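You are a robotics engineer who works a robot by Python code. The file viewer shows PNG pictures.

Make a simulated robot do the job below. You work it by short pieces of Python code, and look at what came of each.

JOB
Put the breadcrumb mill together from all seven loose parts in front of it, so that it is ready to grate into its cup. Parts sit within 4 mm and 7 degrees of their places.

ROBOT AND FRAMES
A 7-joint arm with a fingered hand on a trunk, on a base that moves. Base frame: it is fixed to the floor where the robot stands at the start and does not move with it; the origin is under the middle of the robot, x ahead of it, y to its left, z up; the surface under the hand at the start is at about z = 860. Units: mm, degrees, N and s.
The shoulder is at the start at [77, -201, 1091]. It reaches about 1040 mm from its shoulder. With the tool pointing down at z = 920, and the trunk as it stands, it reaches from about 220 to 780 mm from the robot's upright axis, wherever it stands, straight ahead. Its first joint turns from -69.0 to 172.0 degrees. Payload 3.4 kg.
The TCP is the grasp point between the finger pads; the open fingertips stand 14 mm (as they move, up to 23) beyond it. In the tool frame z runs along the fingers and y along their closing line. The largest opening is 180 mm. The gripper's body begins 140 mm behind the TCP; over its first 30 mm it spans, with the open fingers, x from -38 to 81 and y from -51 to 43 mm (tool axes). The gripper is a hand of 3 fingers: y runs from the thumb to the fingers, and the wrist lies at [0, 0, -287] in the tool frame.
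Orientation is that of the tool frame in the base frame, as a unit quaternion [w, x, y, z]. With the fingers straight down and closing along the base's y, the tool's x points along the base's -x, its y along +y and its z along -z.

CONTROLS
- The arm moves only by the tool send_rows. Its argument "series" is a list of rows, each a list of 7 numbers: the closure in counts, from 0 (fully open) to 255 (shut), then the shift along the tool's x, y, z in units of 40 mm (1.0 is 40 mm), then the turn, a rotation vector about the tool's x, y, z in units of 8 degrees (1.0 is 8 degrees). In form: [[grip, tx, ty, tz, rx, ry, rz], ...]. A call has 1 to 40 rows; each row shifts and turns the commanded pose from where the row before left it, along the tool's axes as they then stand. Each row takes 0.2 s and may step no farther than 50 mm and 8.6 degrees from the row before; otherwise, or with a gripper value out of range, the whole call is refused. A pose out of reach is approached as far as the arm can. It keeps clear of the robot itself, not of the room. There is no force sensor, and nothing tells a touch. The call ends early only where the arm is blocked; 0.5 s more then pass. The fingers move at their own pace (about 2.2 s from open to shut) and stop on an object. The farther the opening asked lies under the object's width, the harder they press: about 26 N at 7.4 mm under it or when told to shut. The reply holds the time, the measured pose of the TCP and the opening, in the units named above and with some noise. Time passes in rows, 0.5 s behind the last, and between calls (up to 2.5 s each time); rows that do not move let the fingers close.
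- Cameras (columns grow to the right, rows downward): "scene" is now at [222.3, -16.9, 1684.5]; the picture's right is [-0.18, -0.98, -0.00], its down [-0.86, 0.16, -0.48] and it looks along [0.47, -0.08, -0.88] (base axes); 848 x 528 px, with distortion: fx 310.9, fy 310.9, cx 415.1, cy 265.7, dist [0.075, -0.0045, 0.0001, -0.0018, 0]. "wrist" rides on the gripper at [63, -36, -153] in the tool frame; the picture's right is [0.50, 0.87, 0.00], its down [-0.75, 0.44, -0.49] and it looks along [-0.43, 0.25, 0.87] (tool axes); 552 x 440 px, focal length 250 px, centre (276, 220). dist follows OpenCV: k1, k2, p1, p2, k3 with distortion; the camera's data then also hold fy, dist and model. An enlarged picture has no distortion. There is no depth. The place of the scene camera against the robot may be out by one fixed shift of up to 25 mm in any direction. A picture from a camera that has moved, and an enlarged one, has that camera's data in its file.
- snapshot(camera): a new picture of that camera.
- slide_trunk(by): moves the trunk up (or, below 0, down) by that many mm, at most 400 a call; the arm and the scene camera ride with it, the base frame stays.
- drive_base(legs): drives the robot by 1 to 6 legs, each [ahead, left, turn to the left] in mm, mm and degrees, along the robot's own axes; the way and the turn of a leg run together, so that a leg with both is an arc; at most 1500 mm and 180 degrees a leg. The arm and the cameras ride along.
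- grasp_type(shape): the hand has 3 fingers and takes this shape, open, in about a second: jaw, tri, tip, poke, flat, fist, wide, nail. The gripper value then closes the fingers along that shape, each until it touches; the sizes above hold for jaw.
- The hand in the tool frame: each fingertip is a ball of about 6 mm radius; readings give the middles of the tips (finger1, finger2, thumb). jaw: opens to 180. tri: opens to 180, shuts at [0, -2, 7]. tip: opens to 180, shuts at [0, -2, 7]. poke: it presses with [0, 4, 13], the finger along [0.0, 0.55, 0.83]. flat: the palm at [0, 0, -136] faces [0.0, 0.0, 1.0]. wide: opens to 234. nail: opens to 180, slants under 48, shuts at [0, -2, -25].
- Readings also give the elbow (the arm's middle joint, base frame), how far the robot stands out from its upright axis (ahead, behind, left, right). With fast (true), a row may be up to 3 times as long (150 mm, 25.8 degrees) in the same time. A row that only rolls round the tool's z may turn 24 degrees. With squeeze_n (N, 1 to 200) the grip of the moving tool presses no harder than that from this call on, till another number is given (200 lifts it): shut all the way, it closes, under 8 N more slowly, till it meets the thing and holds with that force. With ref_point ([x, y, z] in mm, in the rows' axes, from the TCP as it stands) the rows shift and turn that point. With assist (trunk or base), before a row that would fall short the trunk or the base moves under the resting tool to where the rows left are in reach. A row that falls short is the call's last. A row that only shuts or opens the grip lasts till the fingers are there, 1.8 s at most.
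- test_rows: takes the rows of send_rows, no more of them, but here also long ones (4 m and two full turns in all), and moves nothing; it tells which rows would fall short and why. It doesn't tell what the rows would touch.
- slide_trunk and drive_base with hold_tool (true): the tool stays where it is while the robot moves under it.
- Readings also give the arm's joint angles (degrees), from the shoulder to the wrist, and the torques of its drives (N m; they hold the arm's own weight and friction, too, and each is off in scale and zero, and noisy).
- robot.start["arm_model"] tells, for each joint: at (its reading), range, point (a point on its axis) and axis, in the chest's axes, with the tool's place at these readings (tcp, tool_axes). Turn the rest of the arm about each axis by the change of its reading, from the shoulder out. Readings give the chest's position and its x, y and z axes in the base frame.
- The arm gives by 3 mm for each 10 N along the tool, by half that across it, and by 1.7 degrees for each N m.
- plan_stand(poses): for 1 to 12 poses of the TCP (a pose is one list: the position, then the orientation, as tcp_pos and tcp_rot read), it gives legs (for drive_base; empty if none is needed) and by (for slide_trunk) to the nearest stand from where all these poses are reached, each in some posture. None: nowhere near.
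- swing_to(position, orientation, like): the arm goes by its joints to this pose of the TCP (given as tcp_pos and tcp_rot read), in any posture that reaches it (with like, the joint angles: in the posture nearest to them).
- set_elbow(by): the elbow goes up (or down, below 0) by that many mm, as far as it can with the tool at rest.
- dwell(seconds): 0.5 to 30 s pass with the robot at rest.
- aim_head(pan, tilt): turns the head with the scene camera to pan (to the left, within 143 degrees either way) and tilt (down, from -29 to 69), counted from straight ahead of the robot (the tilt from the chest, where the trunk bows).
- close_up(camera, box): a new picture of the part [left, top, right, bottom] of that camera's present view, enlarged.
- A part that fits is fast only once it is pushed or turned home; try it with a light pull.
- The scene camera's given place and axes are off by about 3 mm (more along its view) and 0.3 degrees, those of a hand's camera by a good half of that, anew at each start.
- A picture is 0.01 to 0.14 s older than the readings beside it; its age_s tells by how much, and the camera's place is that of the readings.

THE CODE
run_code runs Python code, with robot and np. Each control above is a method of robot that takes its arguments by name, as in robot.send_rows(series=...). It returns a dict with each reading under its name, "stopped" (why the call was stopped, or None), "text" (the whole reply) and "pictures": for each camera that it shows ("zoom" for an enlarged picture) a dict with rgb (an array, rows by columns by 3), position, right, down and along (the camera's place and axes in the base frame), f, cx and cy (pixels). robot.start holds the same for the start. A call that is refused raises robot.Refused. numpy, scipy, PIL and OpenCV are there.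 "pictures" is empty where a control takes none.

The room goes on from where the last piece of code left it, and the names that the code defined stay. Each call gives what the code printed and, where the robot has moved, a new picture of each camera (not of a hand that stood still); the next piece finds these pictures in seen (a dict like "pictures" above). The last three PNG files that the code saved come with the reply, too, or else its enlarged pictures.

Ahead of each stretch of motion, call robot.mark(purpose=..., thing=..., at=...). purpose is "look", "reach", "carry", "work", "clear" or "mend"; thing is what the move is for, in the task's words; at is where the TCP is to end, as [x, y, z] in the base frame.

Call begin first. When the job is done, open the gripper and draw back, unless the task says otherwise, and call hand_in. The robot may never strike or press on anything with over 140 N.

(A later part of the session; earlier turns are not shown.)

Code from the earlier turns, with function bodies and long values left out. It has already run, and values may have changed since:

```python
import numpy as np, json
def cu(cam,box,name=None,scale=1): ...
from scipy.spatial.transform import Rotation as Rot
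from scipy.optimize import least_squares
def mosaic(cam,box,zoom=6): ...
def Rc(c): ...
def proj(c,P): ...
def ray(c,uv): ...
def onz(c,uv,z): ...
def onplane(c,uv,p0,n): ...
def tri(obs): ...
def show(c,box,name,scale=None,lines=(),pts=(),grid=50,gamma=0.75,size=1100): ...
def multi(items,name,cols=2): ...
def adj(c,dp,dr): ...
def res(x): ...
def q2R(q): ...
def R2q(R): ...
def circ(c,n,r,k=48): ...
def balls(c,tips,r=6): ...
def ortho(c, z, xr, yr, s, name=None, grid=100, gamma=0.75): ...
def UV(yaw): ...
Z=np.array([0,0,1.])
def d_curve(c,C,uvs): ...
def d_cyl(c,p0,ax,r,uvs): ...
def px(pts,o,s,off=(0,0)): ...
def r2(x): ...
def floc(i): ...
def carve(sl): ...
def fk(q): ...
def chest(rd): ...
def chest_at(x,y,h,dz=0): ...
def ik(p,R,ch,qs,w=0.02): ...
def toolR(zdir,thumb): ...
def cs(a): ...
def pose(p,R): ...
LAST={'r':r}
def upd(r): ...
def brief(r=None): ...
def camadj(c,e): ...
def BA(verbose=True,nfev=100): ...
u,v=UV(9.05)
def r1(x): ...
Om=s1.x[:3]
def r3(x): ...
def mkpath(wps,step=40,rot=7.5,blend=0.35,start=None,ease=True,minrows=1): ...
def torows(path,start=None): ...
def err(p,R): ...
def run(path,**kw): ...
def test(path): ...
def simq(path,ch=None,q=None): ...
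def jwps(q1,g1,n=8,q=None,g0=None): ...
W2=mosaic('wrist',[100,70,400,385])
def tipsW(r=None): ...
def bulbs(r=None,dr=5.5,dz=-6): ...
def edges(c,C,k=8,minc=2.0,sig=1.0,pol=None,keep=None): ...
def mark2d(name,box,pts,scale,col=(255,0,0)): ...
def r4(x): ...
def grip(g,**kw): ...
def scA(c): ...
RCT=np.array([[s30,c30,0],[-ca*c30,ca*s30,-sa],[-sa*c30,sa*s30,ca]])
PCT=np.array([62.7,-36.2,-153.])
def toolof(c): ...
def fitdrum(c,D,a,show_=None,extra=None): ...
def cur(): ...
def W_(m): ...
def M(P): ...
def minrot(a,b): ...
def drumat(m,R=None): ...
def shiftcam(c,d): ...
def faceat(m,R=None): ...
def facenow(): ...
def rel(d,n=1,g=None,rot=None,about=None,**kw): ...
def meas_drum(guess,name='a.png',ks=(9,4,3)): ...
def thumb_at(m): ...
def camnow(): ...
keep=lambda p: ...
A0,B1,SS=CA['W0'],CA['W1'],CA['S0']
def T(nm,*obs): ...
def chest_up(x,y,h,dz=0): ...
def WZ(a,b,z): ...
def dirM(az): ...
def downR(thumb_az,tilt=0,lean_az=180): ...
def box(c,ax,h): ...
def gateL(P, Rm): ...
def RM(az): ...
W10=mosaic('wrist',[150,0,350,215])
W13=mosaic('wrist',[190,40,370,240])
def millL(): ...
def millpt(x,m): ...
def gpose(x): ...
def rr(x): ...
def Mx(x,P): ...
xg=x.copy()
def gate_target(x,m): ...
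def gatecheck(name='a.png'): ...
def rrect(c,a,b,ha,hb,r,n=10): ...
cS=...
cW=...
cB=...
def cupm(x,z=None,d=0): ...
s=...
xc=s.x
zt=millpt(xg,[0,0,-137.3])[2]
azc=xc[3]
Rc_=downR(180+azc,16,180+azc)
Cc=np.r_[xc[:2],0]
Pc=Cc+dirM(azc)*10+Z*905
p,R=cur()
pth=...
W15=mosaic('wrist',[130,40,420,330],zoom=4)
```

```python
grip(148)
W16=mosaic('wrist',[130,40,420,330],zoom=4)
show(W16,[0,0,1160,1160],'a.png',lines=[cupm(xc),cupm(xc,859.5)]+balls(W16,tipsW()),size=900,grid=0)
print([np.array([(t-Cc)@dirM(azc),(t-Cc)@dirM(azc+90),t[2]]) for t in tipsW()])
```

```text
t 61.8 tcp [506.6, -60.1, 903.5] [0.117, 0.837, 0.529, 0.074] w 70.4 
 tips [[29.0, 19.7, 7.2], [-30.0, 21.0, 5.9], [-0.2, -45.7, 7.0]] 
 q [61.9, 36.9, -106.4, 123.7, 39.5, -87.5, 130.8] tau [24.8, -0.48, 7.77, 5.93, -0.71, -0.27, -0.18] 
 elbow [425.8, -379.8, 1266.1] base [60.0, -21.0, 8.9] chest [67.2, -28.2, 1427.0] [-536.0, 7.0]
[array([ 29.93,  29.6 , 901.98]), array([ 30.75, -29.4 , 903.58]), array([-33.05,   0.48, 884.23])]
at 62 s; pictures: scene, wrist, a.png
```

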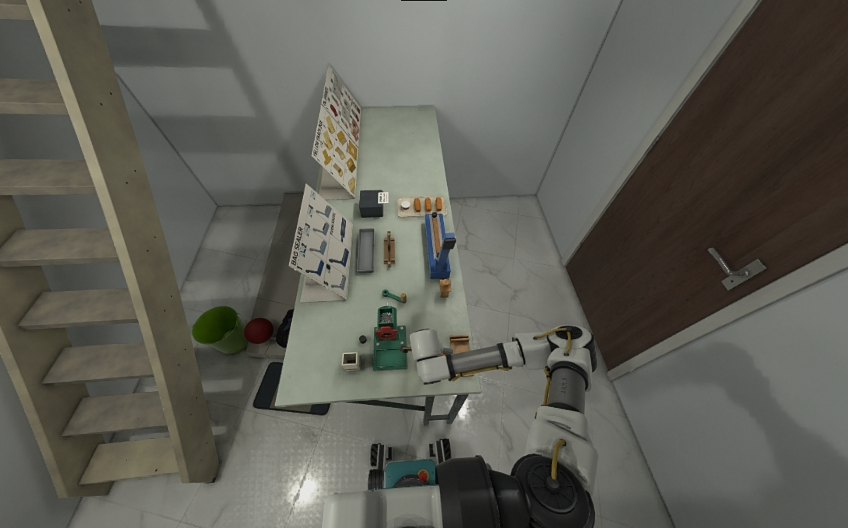

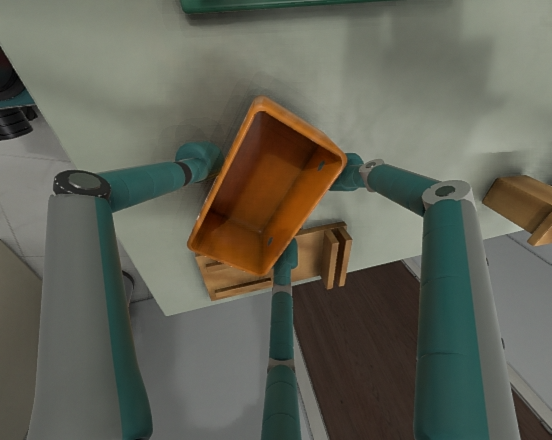

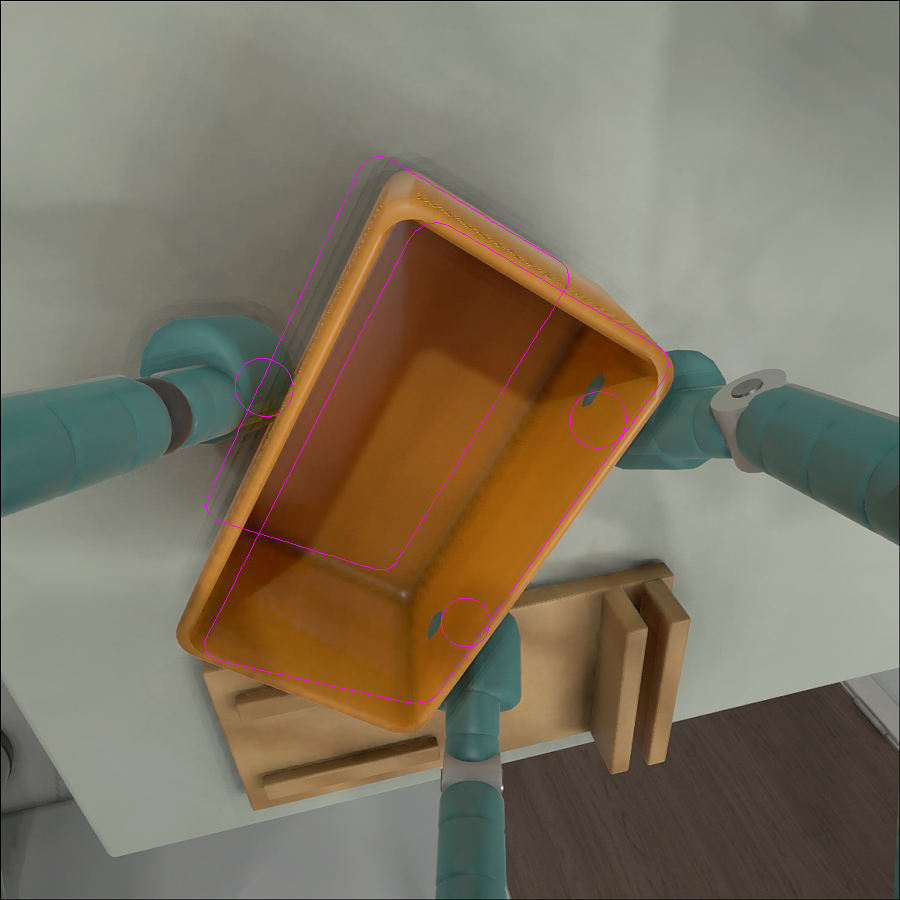

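```python
CA_,CB_,CRr,CHt=28.83,49.91,5.0,54.3
def cupcurves(P,Q): return rrect(P,Q[:,0],Q[:,1],CA_,CB_,CRr),rrect(P-Q[:,2]*CHt,Q[:,0],Q[:,1],CA_,CB_,CRr)
k_=1160/900
rimpts=np.array([(177,636),(205,575),(250,478),(300,372),(345,280),(380,210),(460,228),(540,272),(620,323),(662,352),(673,378),(620,462),(560,547),(500,630),(440,712),(415,733),(350,716),(270,685),(195,655)])*k_
botpts=np.array([(400,171),(450,196),(520,238),(590,287)])*k_
p16,R16=toolof(W16)
def cp(x): return xc[:3]+x[:3],Rot.from_rotvec(np.radians(x[3:6])).as_matrix()@RM(azc)
def rr(x):
    a,b=cupcurves(*cp(x));return np.r_[d_curve(W16,a,rimpts),d_curve(W16,b,botpts)]
x0=np.r_[-dirM(azc)*10+Z*5,-dirM(azc+90)*14]
s=least_squares(rr,x0,loss='soft_l1');print(s.x,s.fun.round(1))
P,Q=cp(s.x);Ct=R16.T@(P-p16);CRt=R16.T@Q;print('in tool',Ct,'\n',CRt,'\n world',RM(azc).T@Q)
print('near bottom z',(P+Q@[-CA_,CB_,-CHt])[2],(P+Q@[-CA_,-CB_,-CHt])[2])
show(W16,[0,0,1160,1160],'a.png',lines=list(cupcurves(P,Q)),size=800,grid=0)
cw=dict(position=PCT,right=RCT[0],down=RCT[1],along=RCT[2],f=250,cx=276,cy=220)
for Rt_,uv1,uv2 in((96,(484,179),(449,128)),(45,(460,185),(389,152)),(32,(439,190),(367,162)),(23,(421,191),(349,169)),(7,(387,202),(327,181)),(58,(474,181),(403,144))):
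    F=floc(0);print(Rt_,[(F@onplane(cw,uv,F[1]*-h,F[1]))[[0,2]].round() for uv,h in((uv1,8),(uv2,6.5))])
```

```text
[ -5.79   3.89   6.49  -6.36 -12.26   0.2 ] [ 1.1 -0.3  1.1  1.7  0.3 -0.1 -1.8  3.5  1.  -2.6  0.   4.7  5.5  4.8  3.4 -2.3 -1.1 -0.8 -1.4  3.  -2.2 -0.6 -6.7]
in tool [  0.78 -10.98 -20.02] 
 [[ 0.01  1.    0.01]
 [ 1.   -0.01  0.04]
 [ 0.04  0.01 -1.  ]] 
 world [[ 0.97 -0.   -0.24]
 [ 0.    1.    0.01]
 [ 0.24 -0.01  0.97]]
near bottom z 860.2826045318261 861.1897369490256
96 [array([ 78., -81.]), array([ 95., -34.])]
45 [array([ 72., -78.]), array([ 69., -27.])]
32 [array([ 67., -76.]), array([ 58., -25.])]
23 [array([ 63., -72.]), array([ 49., -23.])]
7 [array([ 52., -70.]), array([ 36., -23.])]
58 [array([ 76., -79.]), array([ 77., -26.])]
at 62 s; pictures: a.png
```

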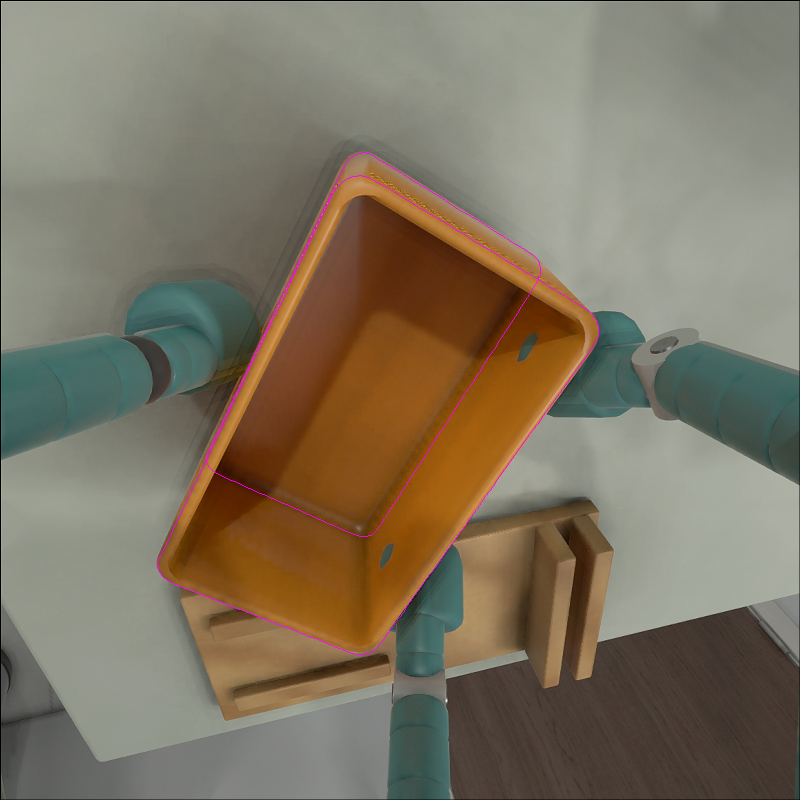

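```python
Et=Ct+CRt@[-CA_,0,-CHt]     # near bottom edge, in the tool
def cup_target(m,tilt):
    Q=Rot.from_rotvec(-v*np.radians(tilt)).as_matrix()@RM(0);Rn=Q@CRt.T;return WZ(*m)-Rn@Et,Rn
p,R=cur()
w1=(p+Z*38,R,148);w2=cup_target((-100,-70,902),13)+(148,);w3=cup_target((-92,0.3,893),11)+(148,);w4=cup_target((-64.3,0.3,882),8.7)+(148,)
pth=mkpath([w1,w2,w3,w4],step=24,rot=6,blend=[.45,.5,.4])
def handpts(P,Q,Rt_):
    kn=np.interp(Rt_,[7,23,32,45,58,96],[52,63,67,72,76,78]);kd=np.interp(Rt_,[7,23,32,45,58,96],[36,49,58,69,77,95]);o=[]
    for i in range(3):
        J=np.array([[24,0,-145],[kn,0,-76],[kd,0,-25],[Rt_+5,0,0]])@floc(i)
        for a,b,r in((0,1,10),(1,2,9),(2,3,10)):o+=[np.r_[P+Q@(J[a]+(J[b]-J[a])*t),r] for t in np.linspace(0,1,8)]
        o.append(np.r_[P+Q@J[3],12.5])
    o+=[np.r_[P+Q@[0,-3,z],45] for z in(-175,-210,-250)]+[np.r_[P+Q@[0,0,-287],70],np.r_[P+Q@[68,-39,-165],22]]
    return np.array(o)
BOX={'barrel':((0,88),(-34,34),(976,1044)),'throat':((12,68),(-24.5,24.5),(1030,1069)),'posts':((-11,6),(-40,40),(968,1031)),'gate':((-6,-1),(-35,35),(974,1045)),'tab':((-6,-1),(-14,14),(1044,1072)),'column':((28,72),(-18,18),(868,976))}
def clear(pts,boxes=None):
    m=np.c_[(pts[:,:3]-Om)@u,(pts[:,:3]-Om)@v,pts[:,2]];best=(1e9,'')
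    for k,b in (boxes or BOX).items():
        b=np.array(b,float);d=np.linalg.norm(np.maximum(np.maximum(b[:,0]-m,m-b[:,1]),0),axis=1)-pts[:,3]
        best=min(best,(round(float(d.min()),1),k,int(d.argmin())))
    return best
print([clear(handpts(P,Q,36)) for P,Q,g in pth],clear(handpts(*cup_target((-64.3,.3,869),8.7),36)),clear(handpts(*cup_target((-64.3,.3,869),8.7),56)))
t=robot.test_rows(series=torows(pth))['text'];print(t)
```

```text
[(50.7, 'posts', 79), (61.2, 'posts', 7), (41.6, 'posts', 7), (24.1, 'posts', 7), (14.1, 'posts', 7), (10.3, 'posts', 16), (17.4, 'posts', 16), (19.3, 'posts', 16), (15.8, 'posts', 16), (9.2, 'posts', 16), (4.9, 'posts', 14), (1.3, 'posts', 5)] (1.3, 'posts', 5) (2.9, 'posts', 4)
every row is in reach
fingertips at the last pose, as now bent (base frame): [[510.0, 134.0, 919.0], [520.0, 77.0, 920.0], [451.0, 95.0, 907.0]]
at 62 s; pictures: scene, wrist
```

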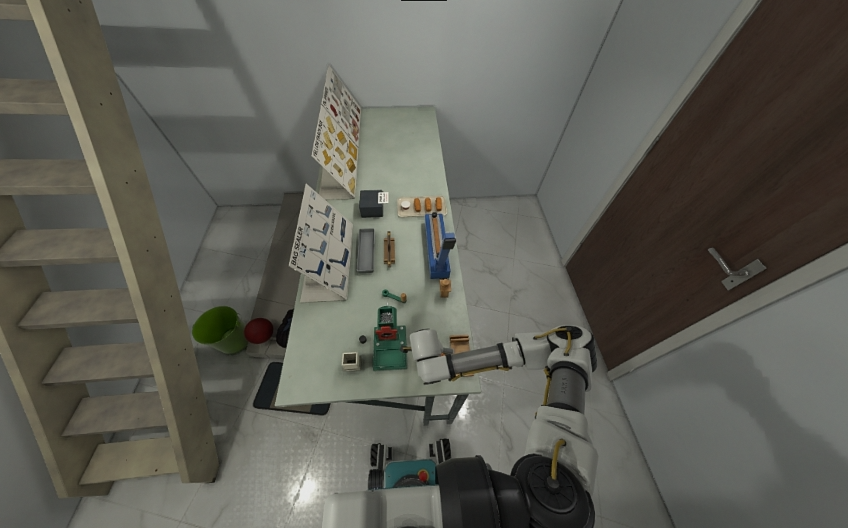

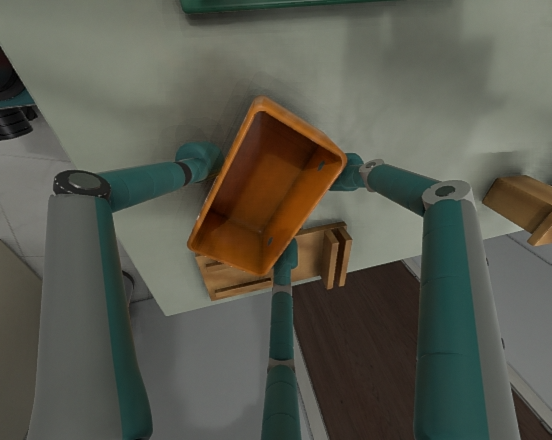

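```python
TL=12
w2=cup_target((-110,-70,902),13.5)+(148,);w3=cup_target((-100,0.3,893),13)+(148,);w4=cup_target((-64.3,0.3,881),TL)+(148,)
pth=mkpath([w1,w2,w3,w4],step=24,rot=6,blend=[.45,.5,.4])
print([clear(handpts(P,Q,36))[0] for P,Q,g in pth],clear(handpts(*cup_target((-64.3,.3,869),TL),36)))
robot.mark(purpose='carry',thing='cup',at=[float(a) for a in w4[0]])
run(pth)
W17=mosaic('wrist',[130,20,420,330],zoom=4);p,R=toolof(W17)
S17=mosaic('scene',[340,300,440,388]);S17['head']=8.9;S17a=shiftcam(scA(S17),xg[4:6])
def trayL(x): return [(l,(0,255,255,220)) for l in box(millpt(x,(-35.8,0.2,-137.3)),[u,v,Z],[29.9,51.3,0])[:1]+box(millpt(x,(-35.8,0.2,-137.3)),[u,v,Z],[32.8,54.3,0])[:1]]
L=list(cupcurves(p+R@Ct,R@CRt))+trayL(np.zeros(4))
show(W17,[0,0,1160,1240],'a.png',lines=L,size=1240,grid=50,gamma=.6)
show(S17a,[130,50,480,450],'b.png',lines=L,size=700,grid=0,gamma=.6)
```

```text
[50.3, 62.1, 44.8, 28.9, 20.1, 16.0, 24.1, 29.5, 28.7, 23.5, 11.6, 5.2, 5.0] (6.1, 'posts', 12)
13 rows; err pos(u,v,z) [-1.94 -1.43  1.94] rot(u,v,z) [-0.25  0.29  0.32]
t 65.0 tcp [490.1, 100.7, 924.3] [0.076, 0.645, 0.755, 0.094] w 75.9 
 tips [[36.1, 22.8, 6.8], [-34.9, 22.8, 6.4], [-0.2, -45.7, 7.0]] 
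 q [67.5, 19.7, -107.9, 116.3, 45.2, -81.5, 105.7] tau [26.78, -0.79, 8.87, 4.69, -0.66, 0.02, -0.02] 
 elbow [464.3, -266.4, 1279.5] base [60.0, -21.0, 8.9] chest [66.5, -26.4, 1429.5] [-536.0, 7.0]
at 65 s; pictures: scene, wrist, a.png, b.png
```

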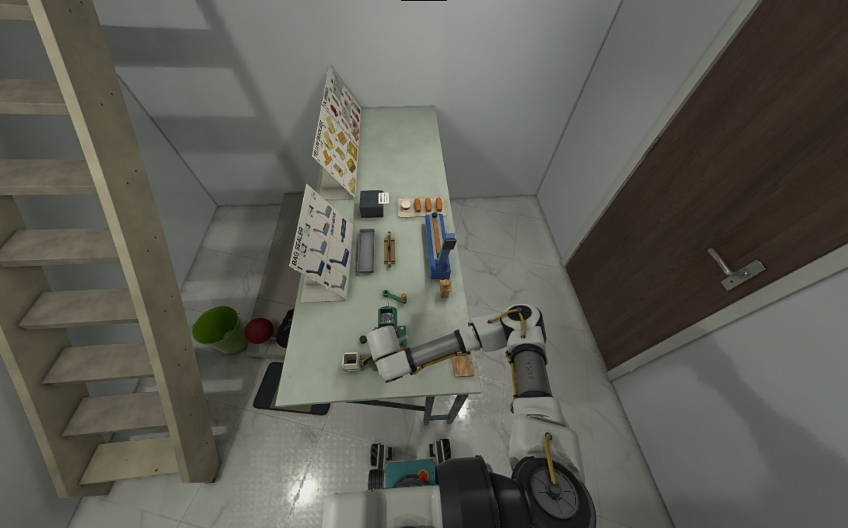

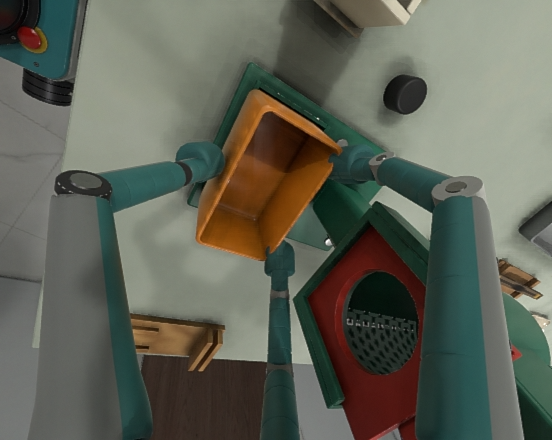

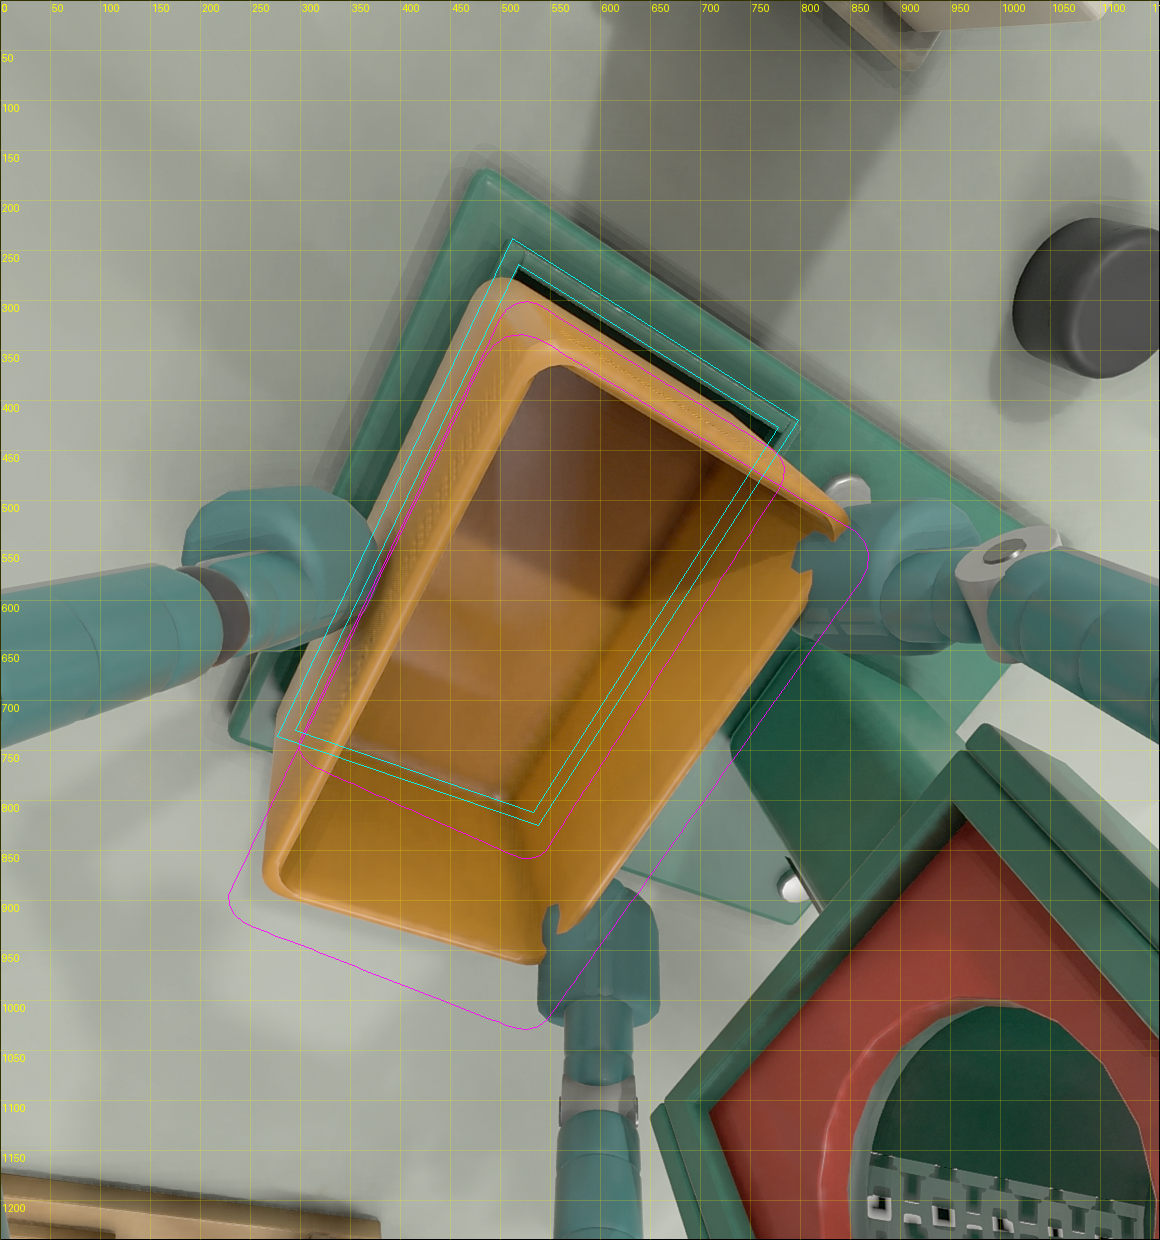

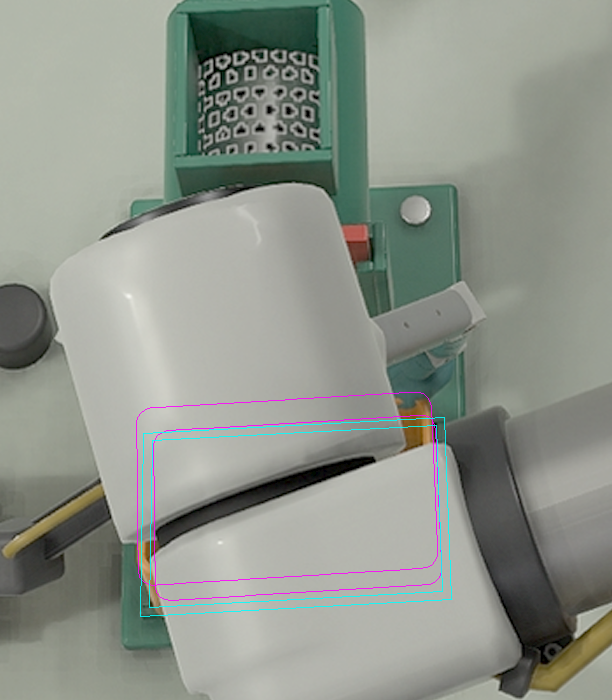

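```python
rimpts=np.array([(262,868),(275,890),(350,917),(450,946),(525,965),(590,888),(660,790),(730,693),(800,600),(848,522),(835,507),(760,463),(660,405),(560,347),(535,345),(480,440),(410,575),(340,710),(285,817)])
botpts=np.array([(500,277),(480,288),(440,365),(390,470),(310,640),(278,712),(560,305),(640,355),(730,412)])
p17,R17=toolof(W17);P0_=p17+R17@Ct;Q0_=R17@CRt
def cp(x): return P0_+x[:3],Rot.from_rotvec(np.radians(x[3:6])).as_matrix()@Q0_
def rr(x):
    a,b=cupcurves(*cp(x));return np.r_[d_curve(W17,a,rimpts),d_curve(W17,b,botpts)]
s=least_squares(rr,np.r_[u*5-Z*10,v*12],loss='soft_l1');print(s.x,s.fun.round(1))
P,Q=cp(s.x);print('world',RM(0).T@Q,'rim centre',M(P),P[2])
for sa in(-1,1):
    for sb in(1,-1):
        c_=P+Q@[sa*CA_,sb*CB_,-CHt];print(sa,sb,M(c_)[:2],c_[2])
print('tips in cup',[Q.T@(p17+R17@np.array(t)-P) for t in LAST['r']['fingertips']])
show(W17,[180,140,980,1020],'a.png',lines=list(cupcurves(P,Q))+trayL(np.zeros(4)),size=1200,grid=50,gamma=.55)
```

```text
[  5.66   0.87 -13.31  -0.76  10.32  -0.63] [-1.4 -0.3  4.1  4.1  2.1 -8.7 -9.3 -9.3 -7.1  1.2  2.1  0.5 -2.1 -2.8  1.  -1.8 -0.9  0.1  0.4 -2.7 -2.1  0.1  0.2 -0.6  1.2  1.2  1.4  1.1]
world [[ 1.    0.01 -0.02]
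 [-0.01  1.   -0.01]
 [ 0.02  0.01  1.  ]] rim centre [-43.52  -1.18 -81.34] 928.8098633323377
-1 1 [-70.7   49.49] 874.3639612195741
-1 -1 [-71.3  -50.33] 873.2795394139775
1 1 [-13.06  49.13] 875.7793206690017
1 -1 [-13.66 -50.69] 874.6948988634051
tips in cup [array([33.18, 35.58, -5.63]), array([ 33.52, -35.42,  -4.8 ]), array([-33.43,  -1.21, -20.45])]
at 65 s; pictures: a.png
```

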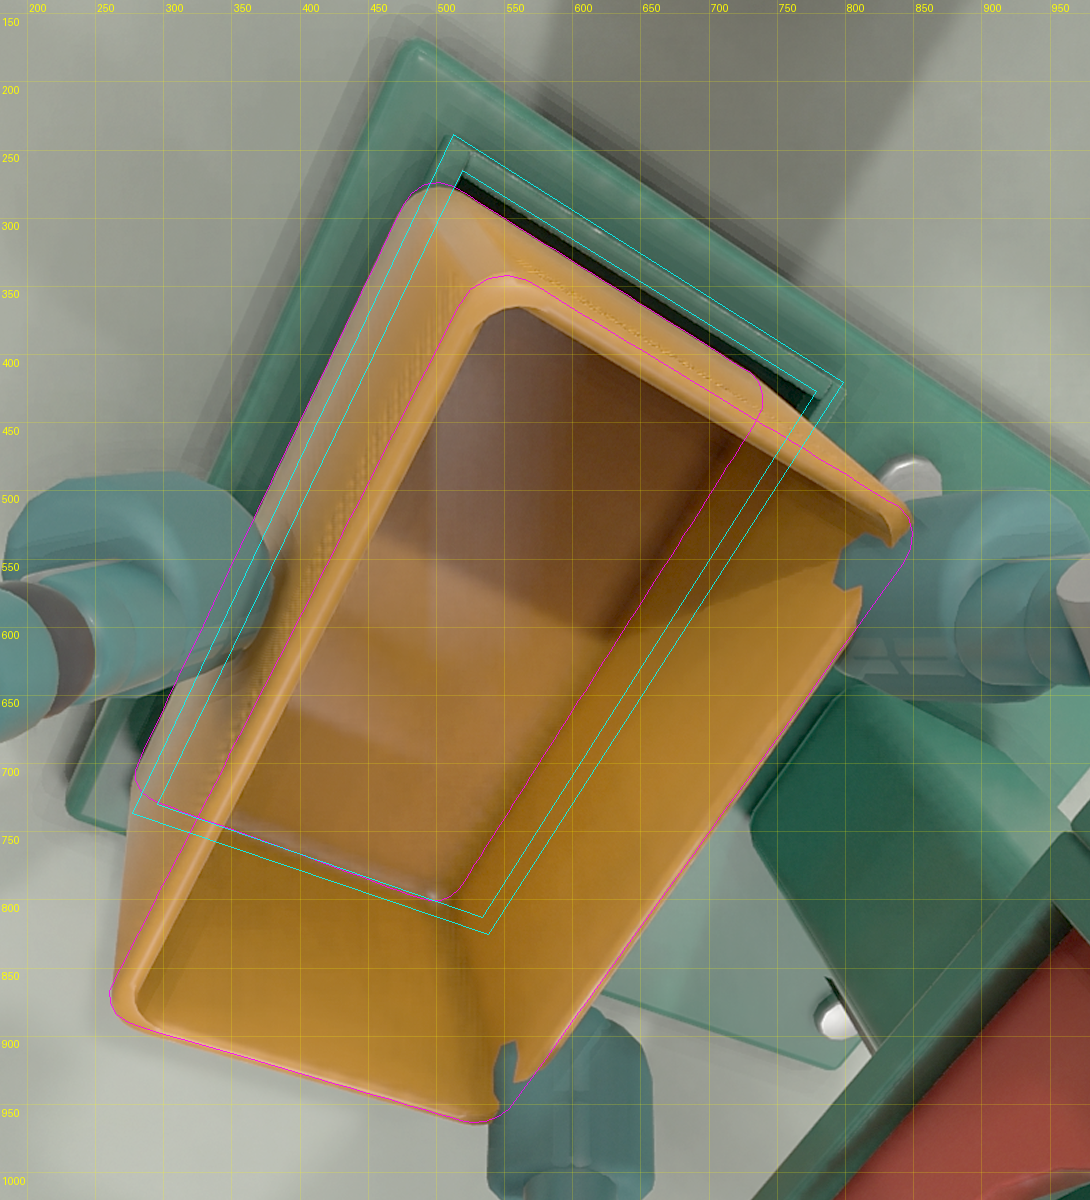

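```python
p,R=cur();fl=(tipsW()[0]+tipsW()[1])/2
path=[]
for t,dz in((.3,0),(.6,0),(.85,0),(1,-.5),(1,-2.5)):
    Qr=Rot.from_rotvec(-v*np.radians(2.2*t)).as_matrix();path.append((fl+Qr@(p-fl)+(u*6.2+v*.8)*t+Z*dz,Qr@R,148))
print([clear(handpts(P,Q,42)) for P,Q,g in path])
run(path)
W18=mosaic('wrist',[130,20,420,330],zoom=4)
Pc_=WZ(-35.8,.2,868.5+CHt)
show(W18,[180,140,980,1020],'a.png',lines=list(cupcurves(Pc_,RM(0)))+trayL(np.zeros(4)),size=1100,grid=50,gamma=.55)
```

```text
[(7.6, 'posts', 14), (7.4, 'posts', 6), (7.2, 'posts', 6), (7.1, 'posts', 6), (7.1, 'posts', 6)]
5 rows; err pos(u,v,z) [-0.06 -0.38  0.13] rot(u,v,z) [ 0.02 -0.41 -0.11]
t 66.4 tcp [496.4, 102.6, 920.7] [0.091, 0.643, 0.752, 0.111] w 75.9 
 tips [[36.1, 22.8, 6.8], [-35.7, 23.1, 7.2], [-0.2, -46.4, 8.1]] 
 q [66.8, 19.4, -109.0, 115.9, 41.5, -81.6, 106.9] tau [26.83, -1.93, 8.2, 4.99, -0.65, -0.14, -0.05] 
 elbow [463.9, -264.7, 1272.9] base [60.0, -21.0, 8.9] chest [66.7, -26.5, 1429.6] [-536.0, 7.0]
at 66 s; pictures: scene, wrist, a.png
```

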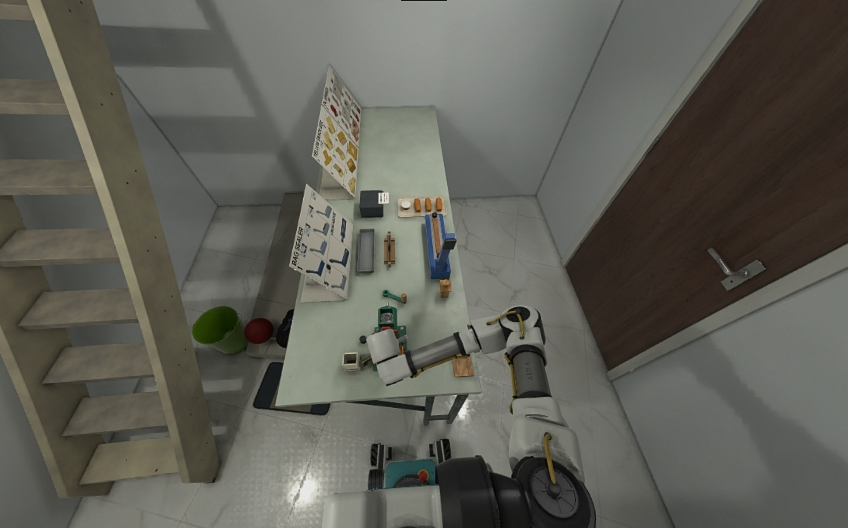

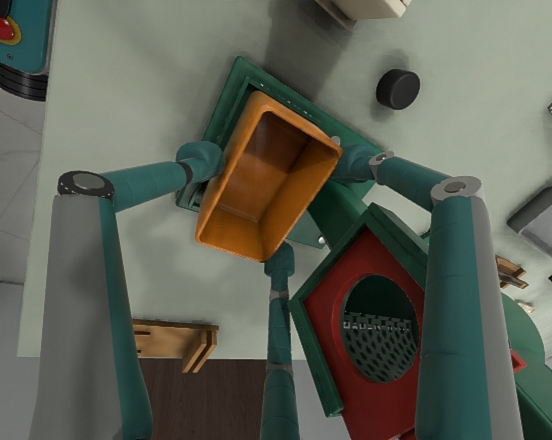

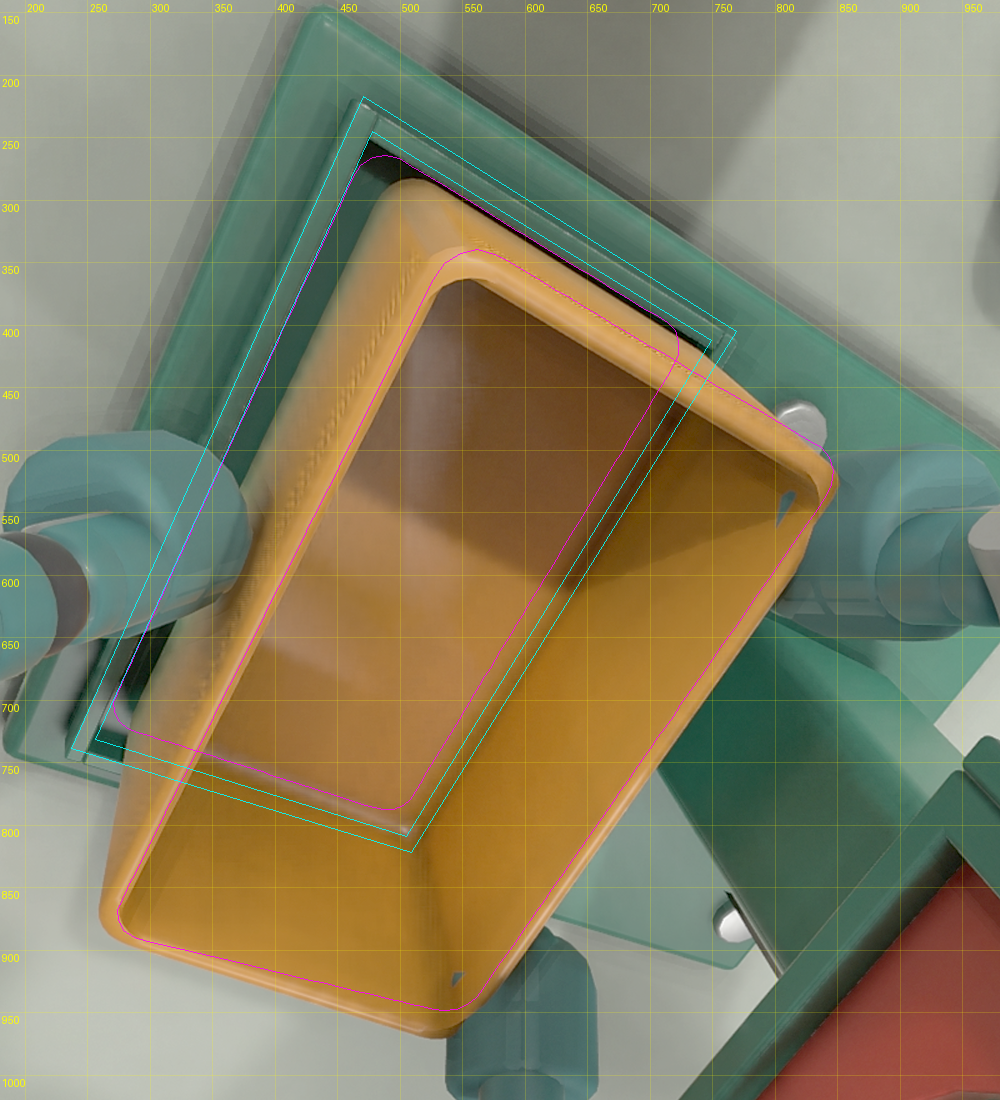

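```python
def fitcup(c,P0_,Q0_,name='a.png',bx=[180,140,980,1020]):
    P,Q=P0_,Q0_
    for k in(12,5,3):
        a,b=cupcurves(P,Q);qa=proj(c,a);ca=qa.mean(0);cb=proj(c,b).mean(0);tp=proj(c,tipsW())
        far=lambda p_:np.min(np.linalg.norm(tp-p_,axis=1))>55
        pol=np.array([1,0,-1.])
        def outer(C,keep):
            e=[edges(c,C,k=k,keep=keep,minc=2,pol=pol*sg) for sg in(1,-1)];return e[0] if len(e[0])>=len(e[1]) else e[1]
        er=outer(a,lambda p_:far(p_) and ((p_-ca)@[-.35,.94]>215 or (p_-ca)@[.82,.57]>120))
        eb=outer(b,lambda p_:far(p_) and ((p_-cb)@[-.9,-.43]>110 or (p_-cb)@[.52,-.85]>200))
        Pb,Qb=P,Q
        def cp(x): return Pb+x[:3],Rot.from_rotvec(np.radians(x[3:6])).as_matrix()@Qb
        def rr(x):
            a,b=cupcurves(*cp(x));return np.r_[d_curve(c,a,er),d_curve(c,b,eb)]
        s=least_squares(rr,np.zeros(6),loss='soft_l1');P,Q=cp(s.x)
    print('n',len(er),len(eb),np.median(abs(s.fun)),'\n',RM(0).T@Q)
    for sa in(-1,1):
        for sb in(1,-1):
            c_=P+Q@[sa*CA_,sb*CB_,-CHt];print(sa,sb,M(c_)[:2],c_[2].round(1))
    sc=1100/880;show(c,bx,name,lines=list(cupcurves(P,Q)),scale=sc,grid=0,gamma=.55);mark2d(name,bx,np.r_[er,eb],sc)
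    return P,Q
p18,R18=toolof(W18)
P18,Q18=fitcup(W18,p18+R18@R17.T@(P-p17),R18@R17.T@Q)
for nm,uv in dict(NLo=(466,219),FLo=(766,410),NRo=(232,744),NLi=(476,250)).items():print(nm,M(onz(W18,uv,872.9)))
```

```text
n 63 66 0.11757746417790858 
 [[ 0.99  0.01 -0.11]
 [-0.01  1.    0.  ]
 [ 0.11  0.    0.99]]
-1 1 [-60.71  49.84] 869.6
-1 -1 [-61.32 -49.98] 869.6
1 1 [-3.39 49.49] 875.8
1 -1 [ -4.   -50.33] 875.8
NLo [ -69.2    53.89 -137.25]
FLo [  -3.04   53.42 -137.25]
NRo [ -69.18  -55.69 -137.25]
NLi [ -65.72   50.69 -137.25]
at 66 s; pictures: a.png
```

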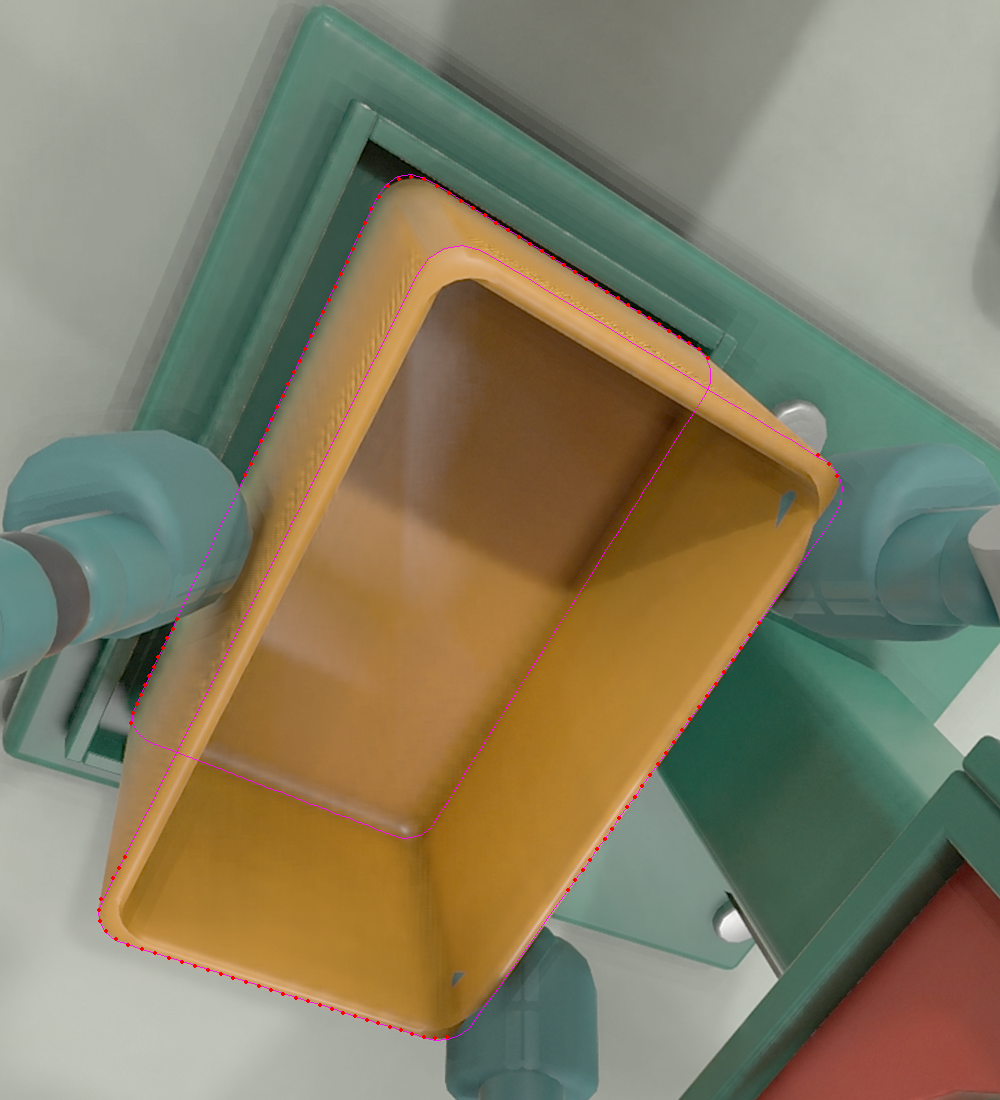

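```python
rel((-3.9,-0.4,-1.0),3)
W19=mosaic('wrist',[130,20,420,330],zoom=4);p19,R19=toolof(W19)
P19,Q19=fitcup(W19,p19+R19@R18.T@(P18-p18),R19@R18.T@Q18)
```

```text
3 rows; err pos(u,v,z) [ 3.18  1.73 -1.75] rot(u,v,z) [0.13 0.01 0.06]
t 67.3 tcp [494.6, 102.9, 919.9] [0.091, 0.643, 0.752, 0.111] w 75.9 
 tips [[37.1, 24.1, 6.5], [-36.5, 24.2, 7.3], [0.1, -45.5, 7.1]] 
 q [66.5, 19.5, -109.1, 116.2, 41.1, -81.7, 107.1] tau [24.42, -1.31, 6.85, 5.82, -0.31, -0.14, -0.12] 
 elbow [463.2, -265.5, 1273.1] base [60.0, -21.0, 8.9] chest [66.6, -26.5, 1429.6] [-536.0, 7.0]
n 63 67 0.14888144360514563 
 [[ 0.99  0.   -0.11]
 [-0.    1.   -0.  ]
 [ 0.11  0.    0.99]]
-1 1 [-60.84  51.41] 868.0
-1 -1 [-61.26 -48.41] 867.9
1 1 [-3.5  51.16] 874.1
1 -1 [ -3.92 -48.66] 874.0
at 67 s; pictures: scene, wrist, a.png
```

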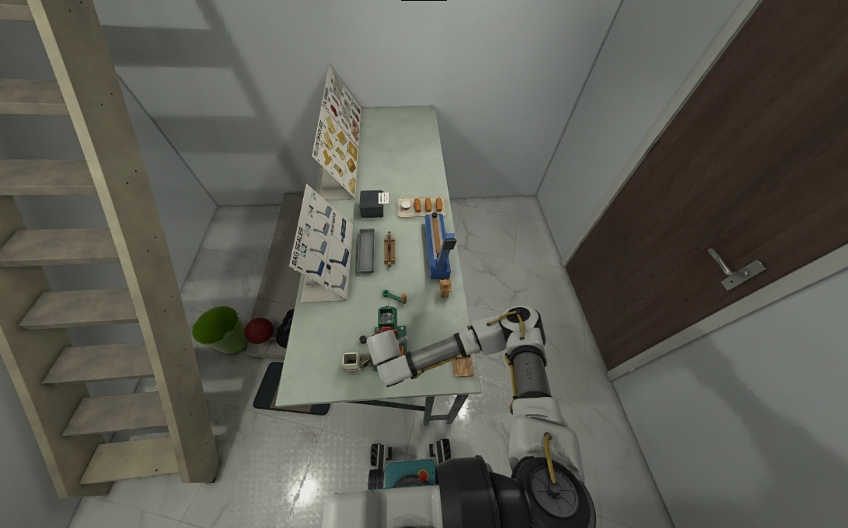

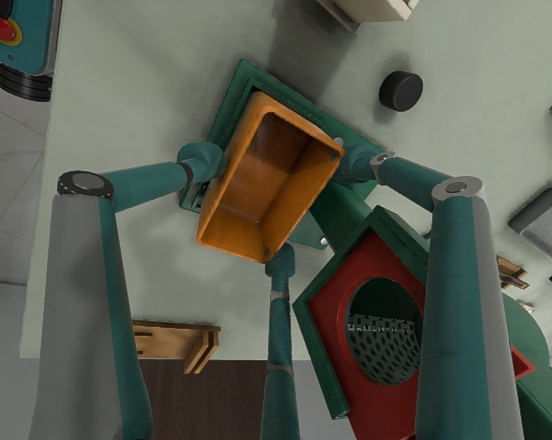

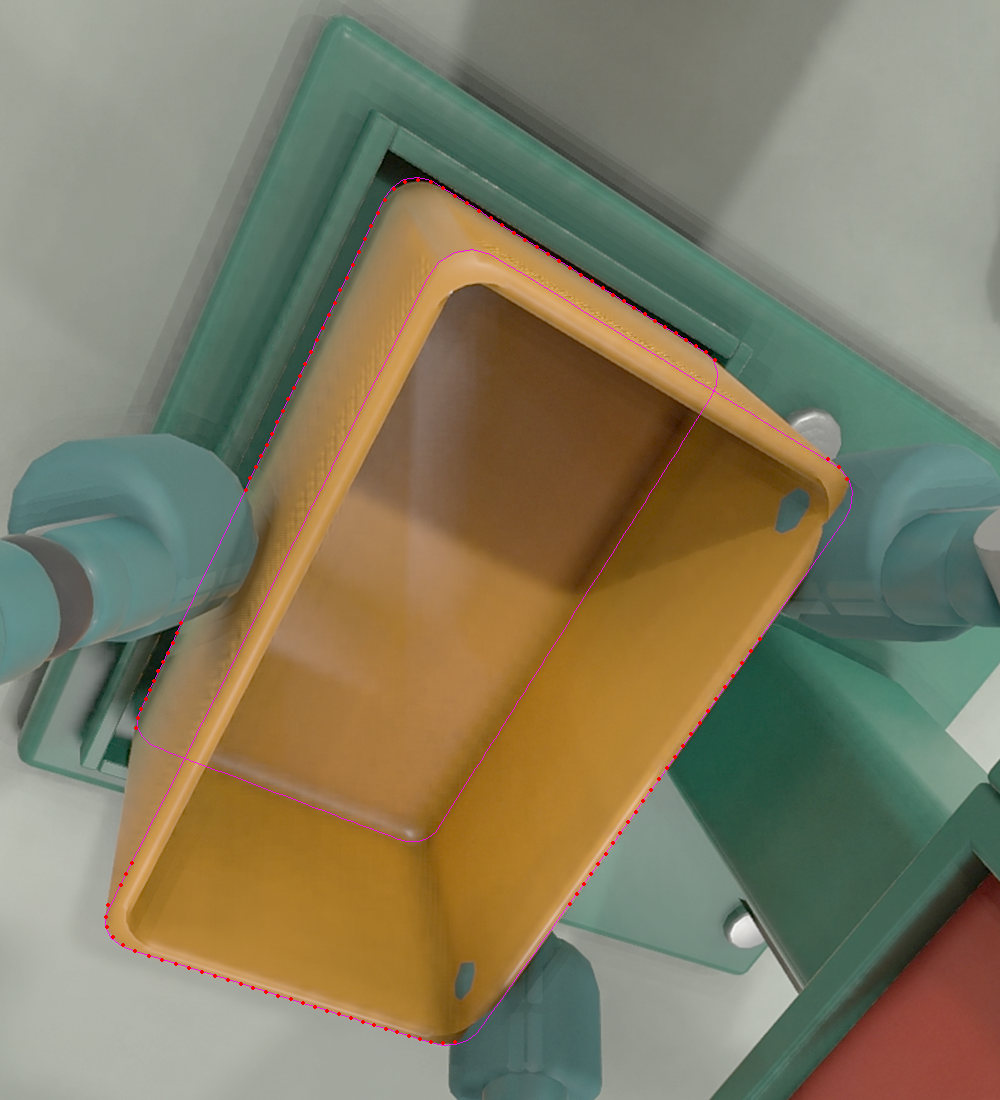

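```python
zt=P19[2]-54+0  # placeholder not used
for z in(872.9,871.5):
    print([M(onz(W19,uv,z))[:2] for uv in px([(372,111),(752,350),(80,768),(388,149)],(180,140),1.25)])
```

```text
[array([-68.23,  55.06]), array([-1.16, 54.95]), array([-67.37, -54.08]), array([-64.35,  52.18])]
[array([-67.93,  55.01]), array([-0.36, 54.9 ]), array([-67.07, -54.97]), array([-64.03,  52.11])]
at 67 s; pictures: none, as the robot has not moved
```

```python
p,R=cur();q=p-u*2.5+Z*.4
robot.mark(purpose='carry',thing='cup',at=[float(a) for a in q])
run([((p+q)/2,R,148),(q,R,148),(q,R,148),(q,R,135),(q,R,118)])
W20=mosaic('wrist',[130,20,420,330],zoom=4);p20,R20=toolof(W20)
P20,Q20=fitcup(W20,WZ(-34.5,1,868+CHt),RM(0))
```

```text
5 rows; err pos(u,v,z) [-0.73 -1.52 -1.02] rot(u,v,z) [ 0.03  0.06 -0.1 ]
t 69.0 tcp [491.8, 101.4, 919.4] [0.091, 0.643, 0.752, 0.111] w 96.4 
 tips [[46.7, 28.0, 7.1], [-47.0, 28.0, 7.4], [-0.7, -55.0, 7.0]] 
 q [66.4, 19.6, -109.2, 116.5, 41.0, -81.9, 107.4] tau [27.04, -2.49, 9.04, 5.77, -0.58, -0.12, -0.2] 
 elbow [463.4, -266.4, 1272.5] base [60.0, -21.0, 8.9] chest [66.8, -26.4, 1429.5] [-536.0, 7.0]
n 72 79 0.31004765586170857 
 [[ 1.    0.   -0.05]
 [-0.    1.   -0.  ]
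 [ 0.05  0.    1.  ]]
-1 1 [-64.28  49.98] 867.2
-1 -1 [-64.37 -49.84] 866.7
1 1 [-6.7  49.92] 870.0
1 -1 [ -6.78 -49.9 ] 869.5
at 69 s; pictures: scene, wrist, a.png
```

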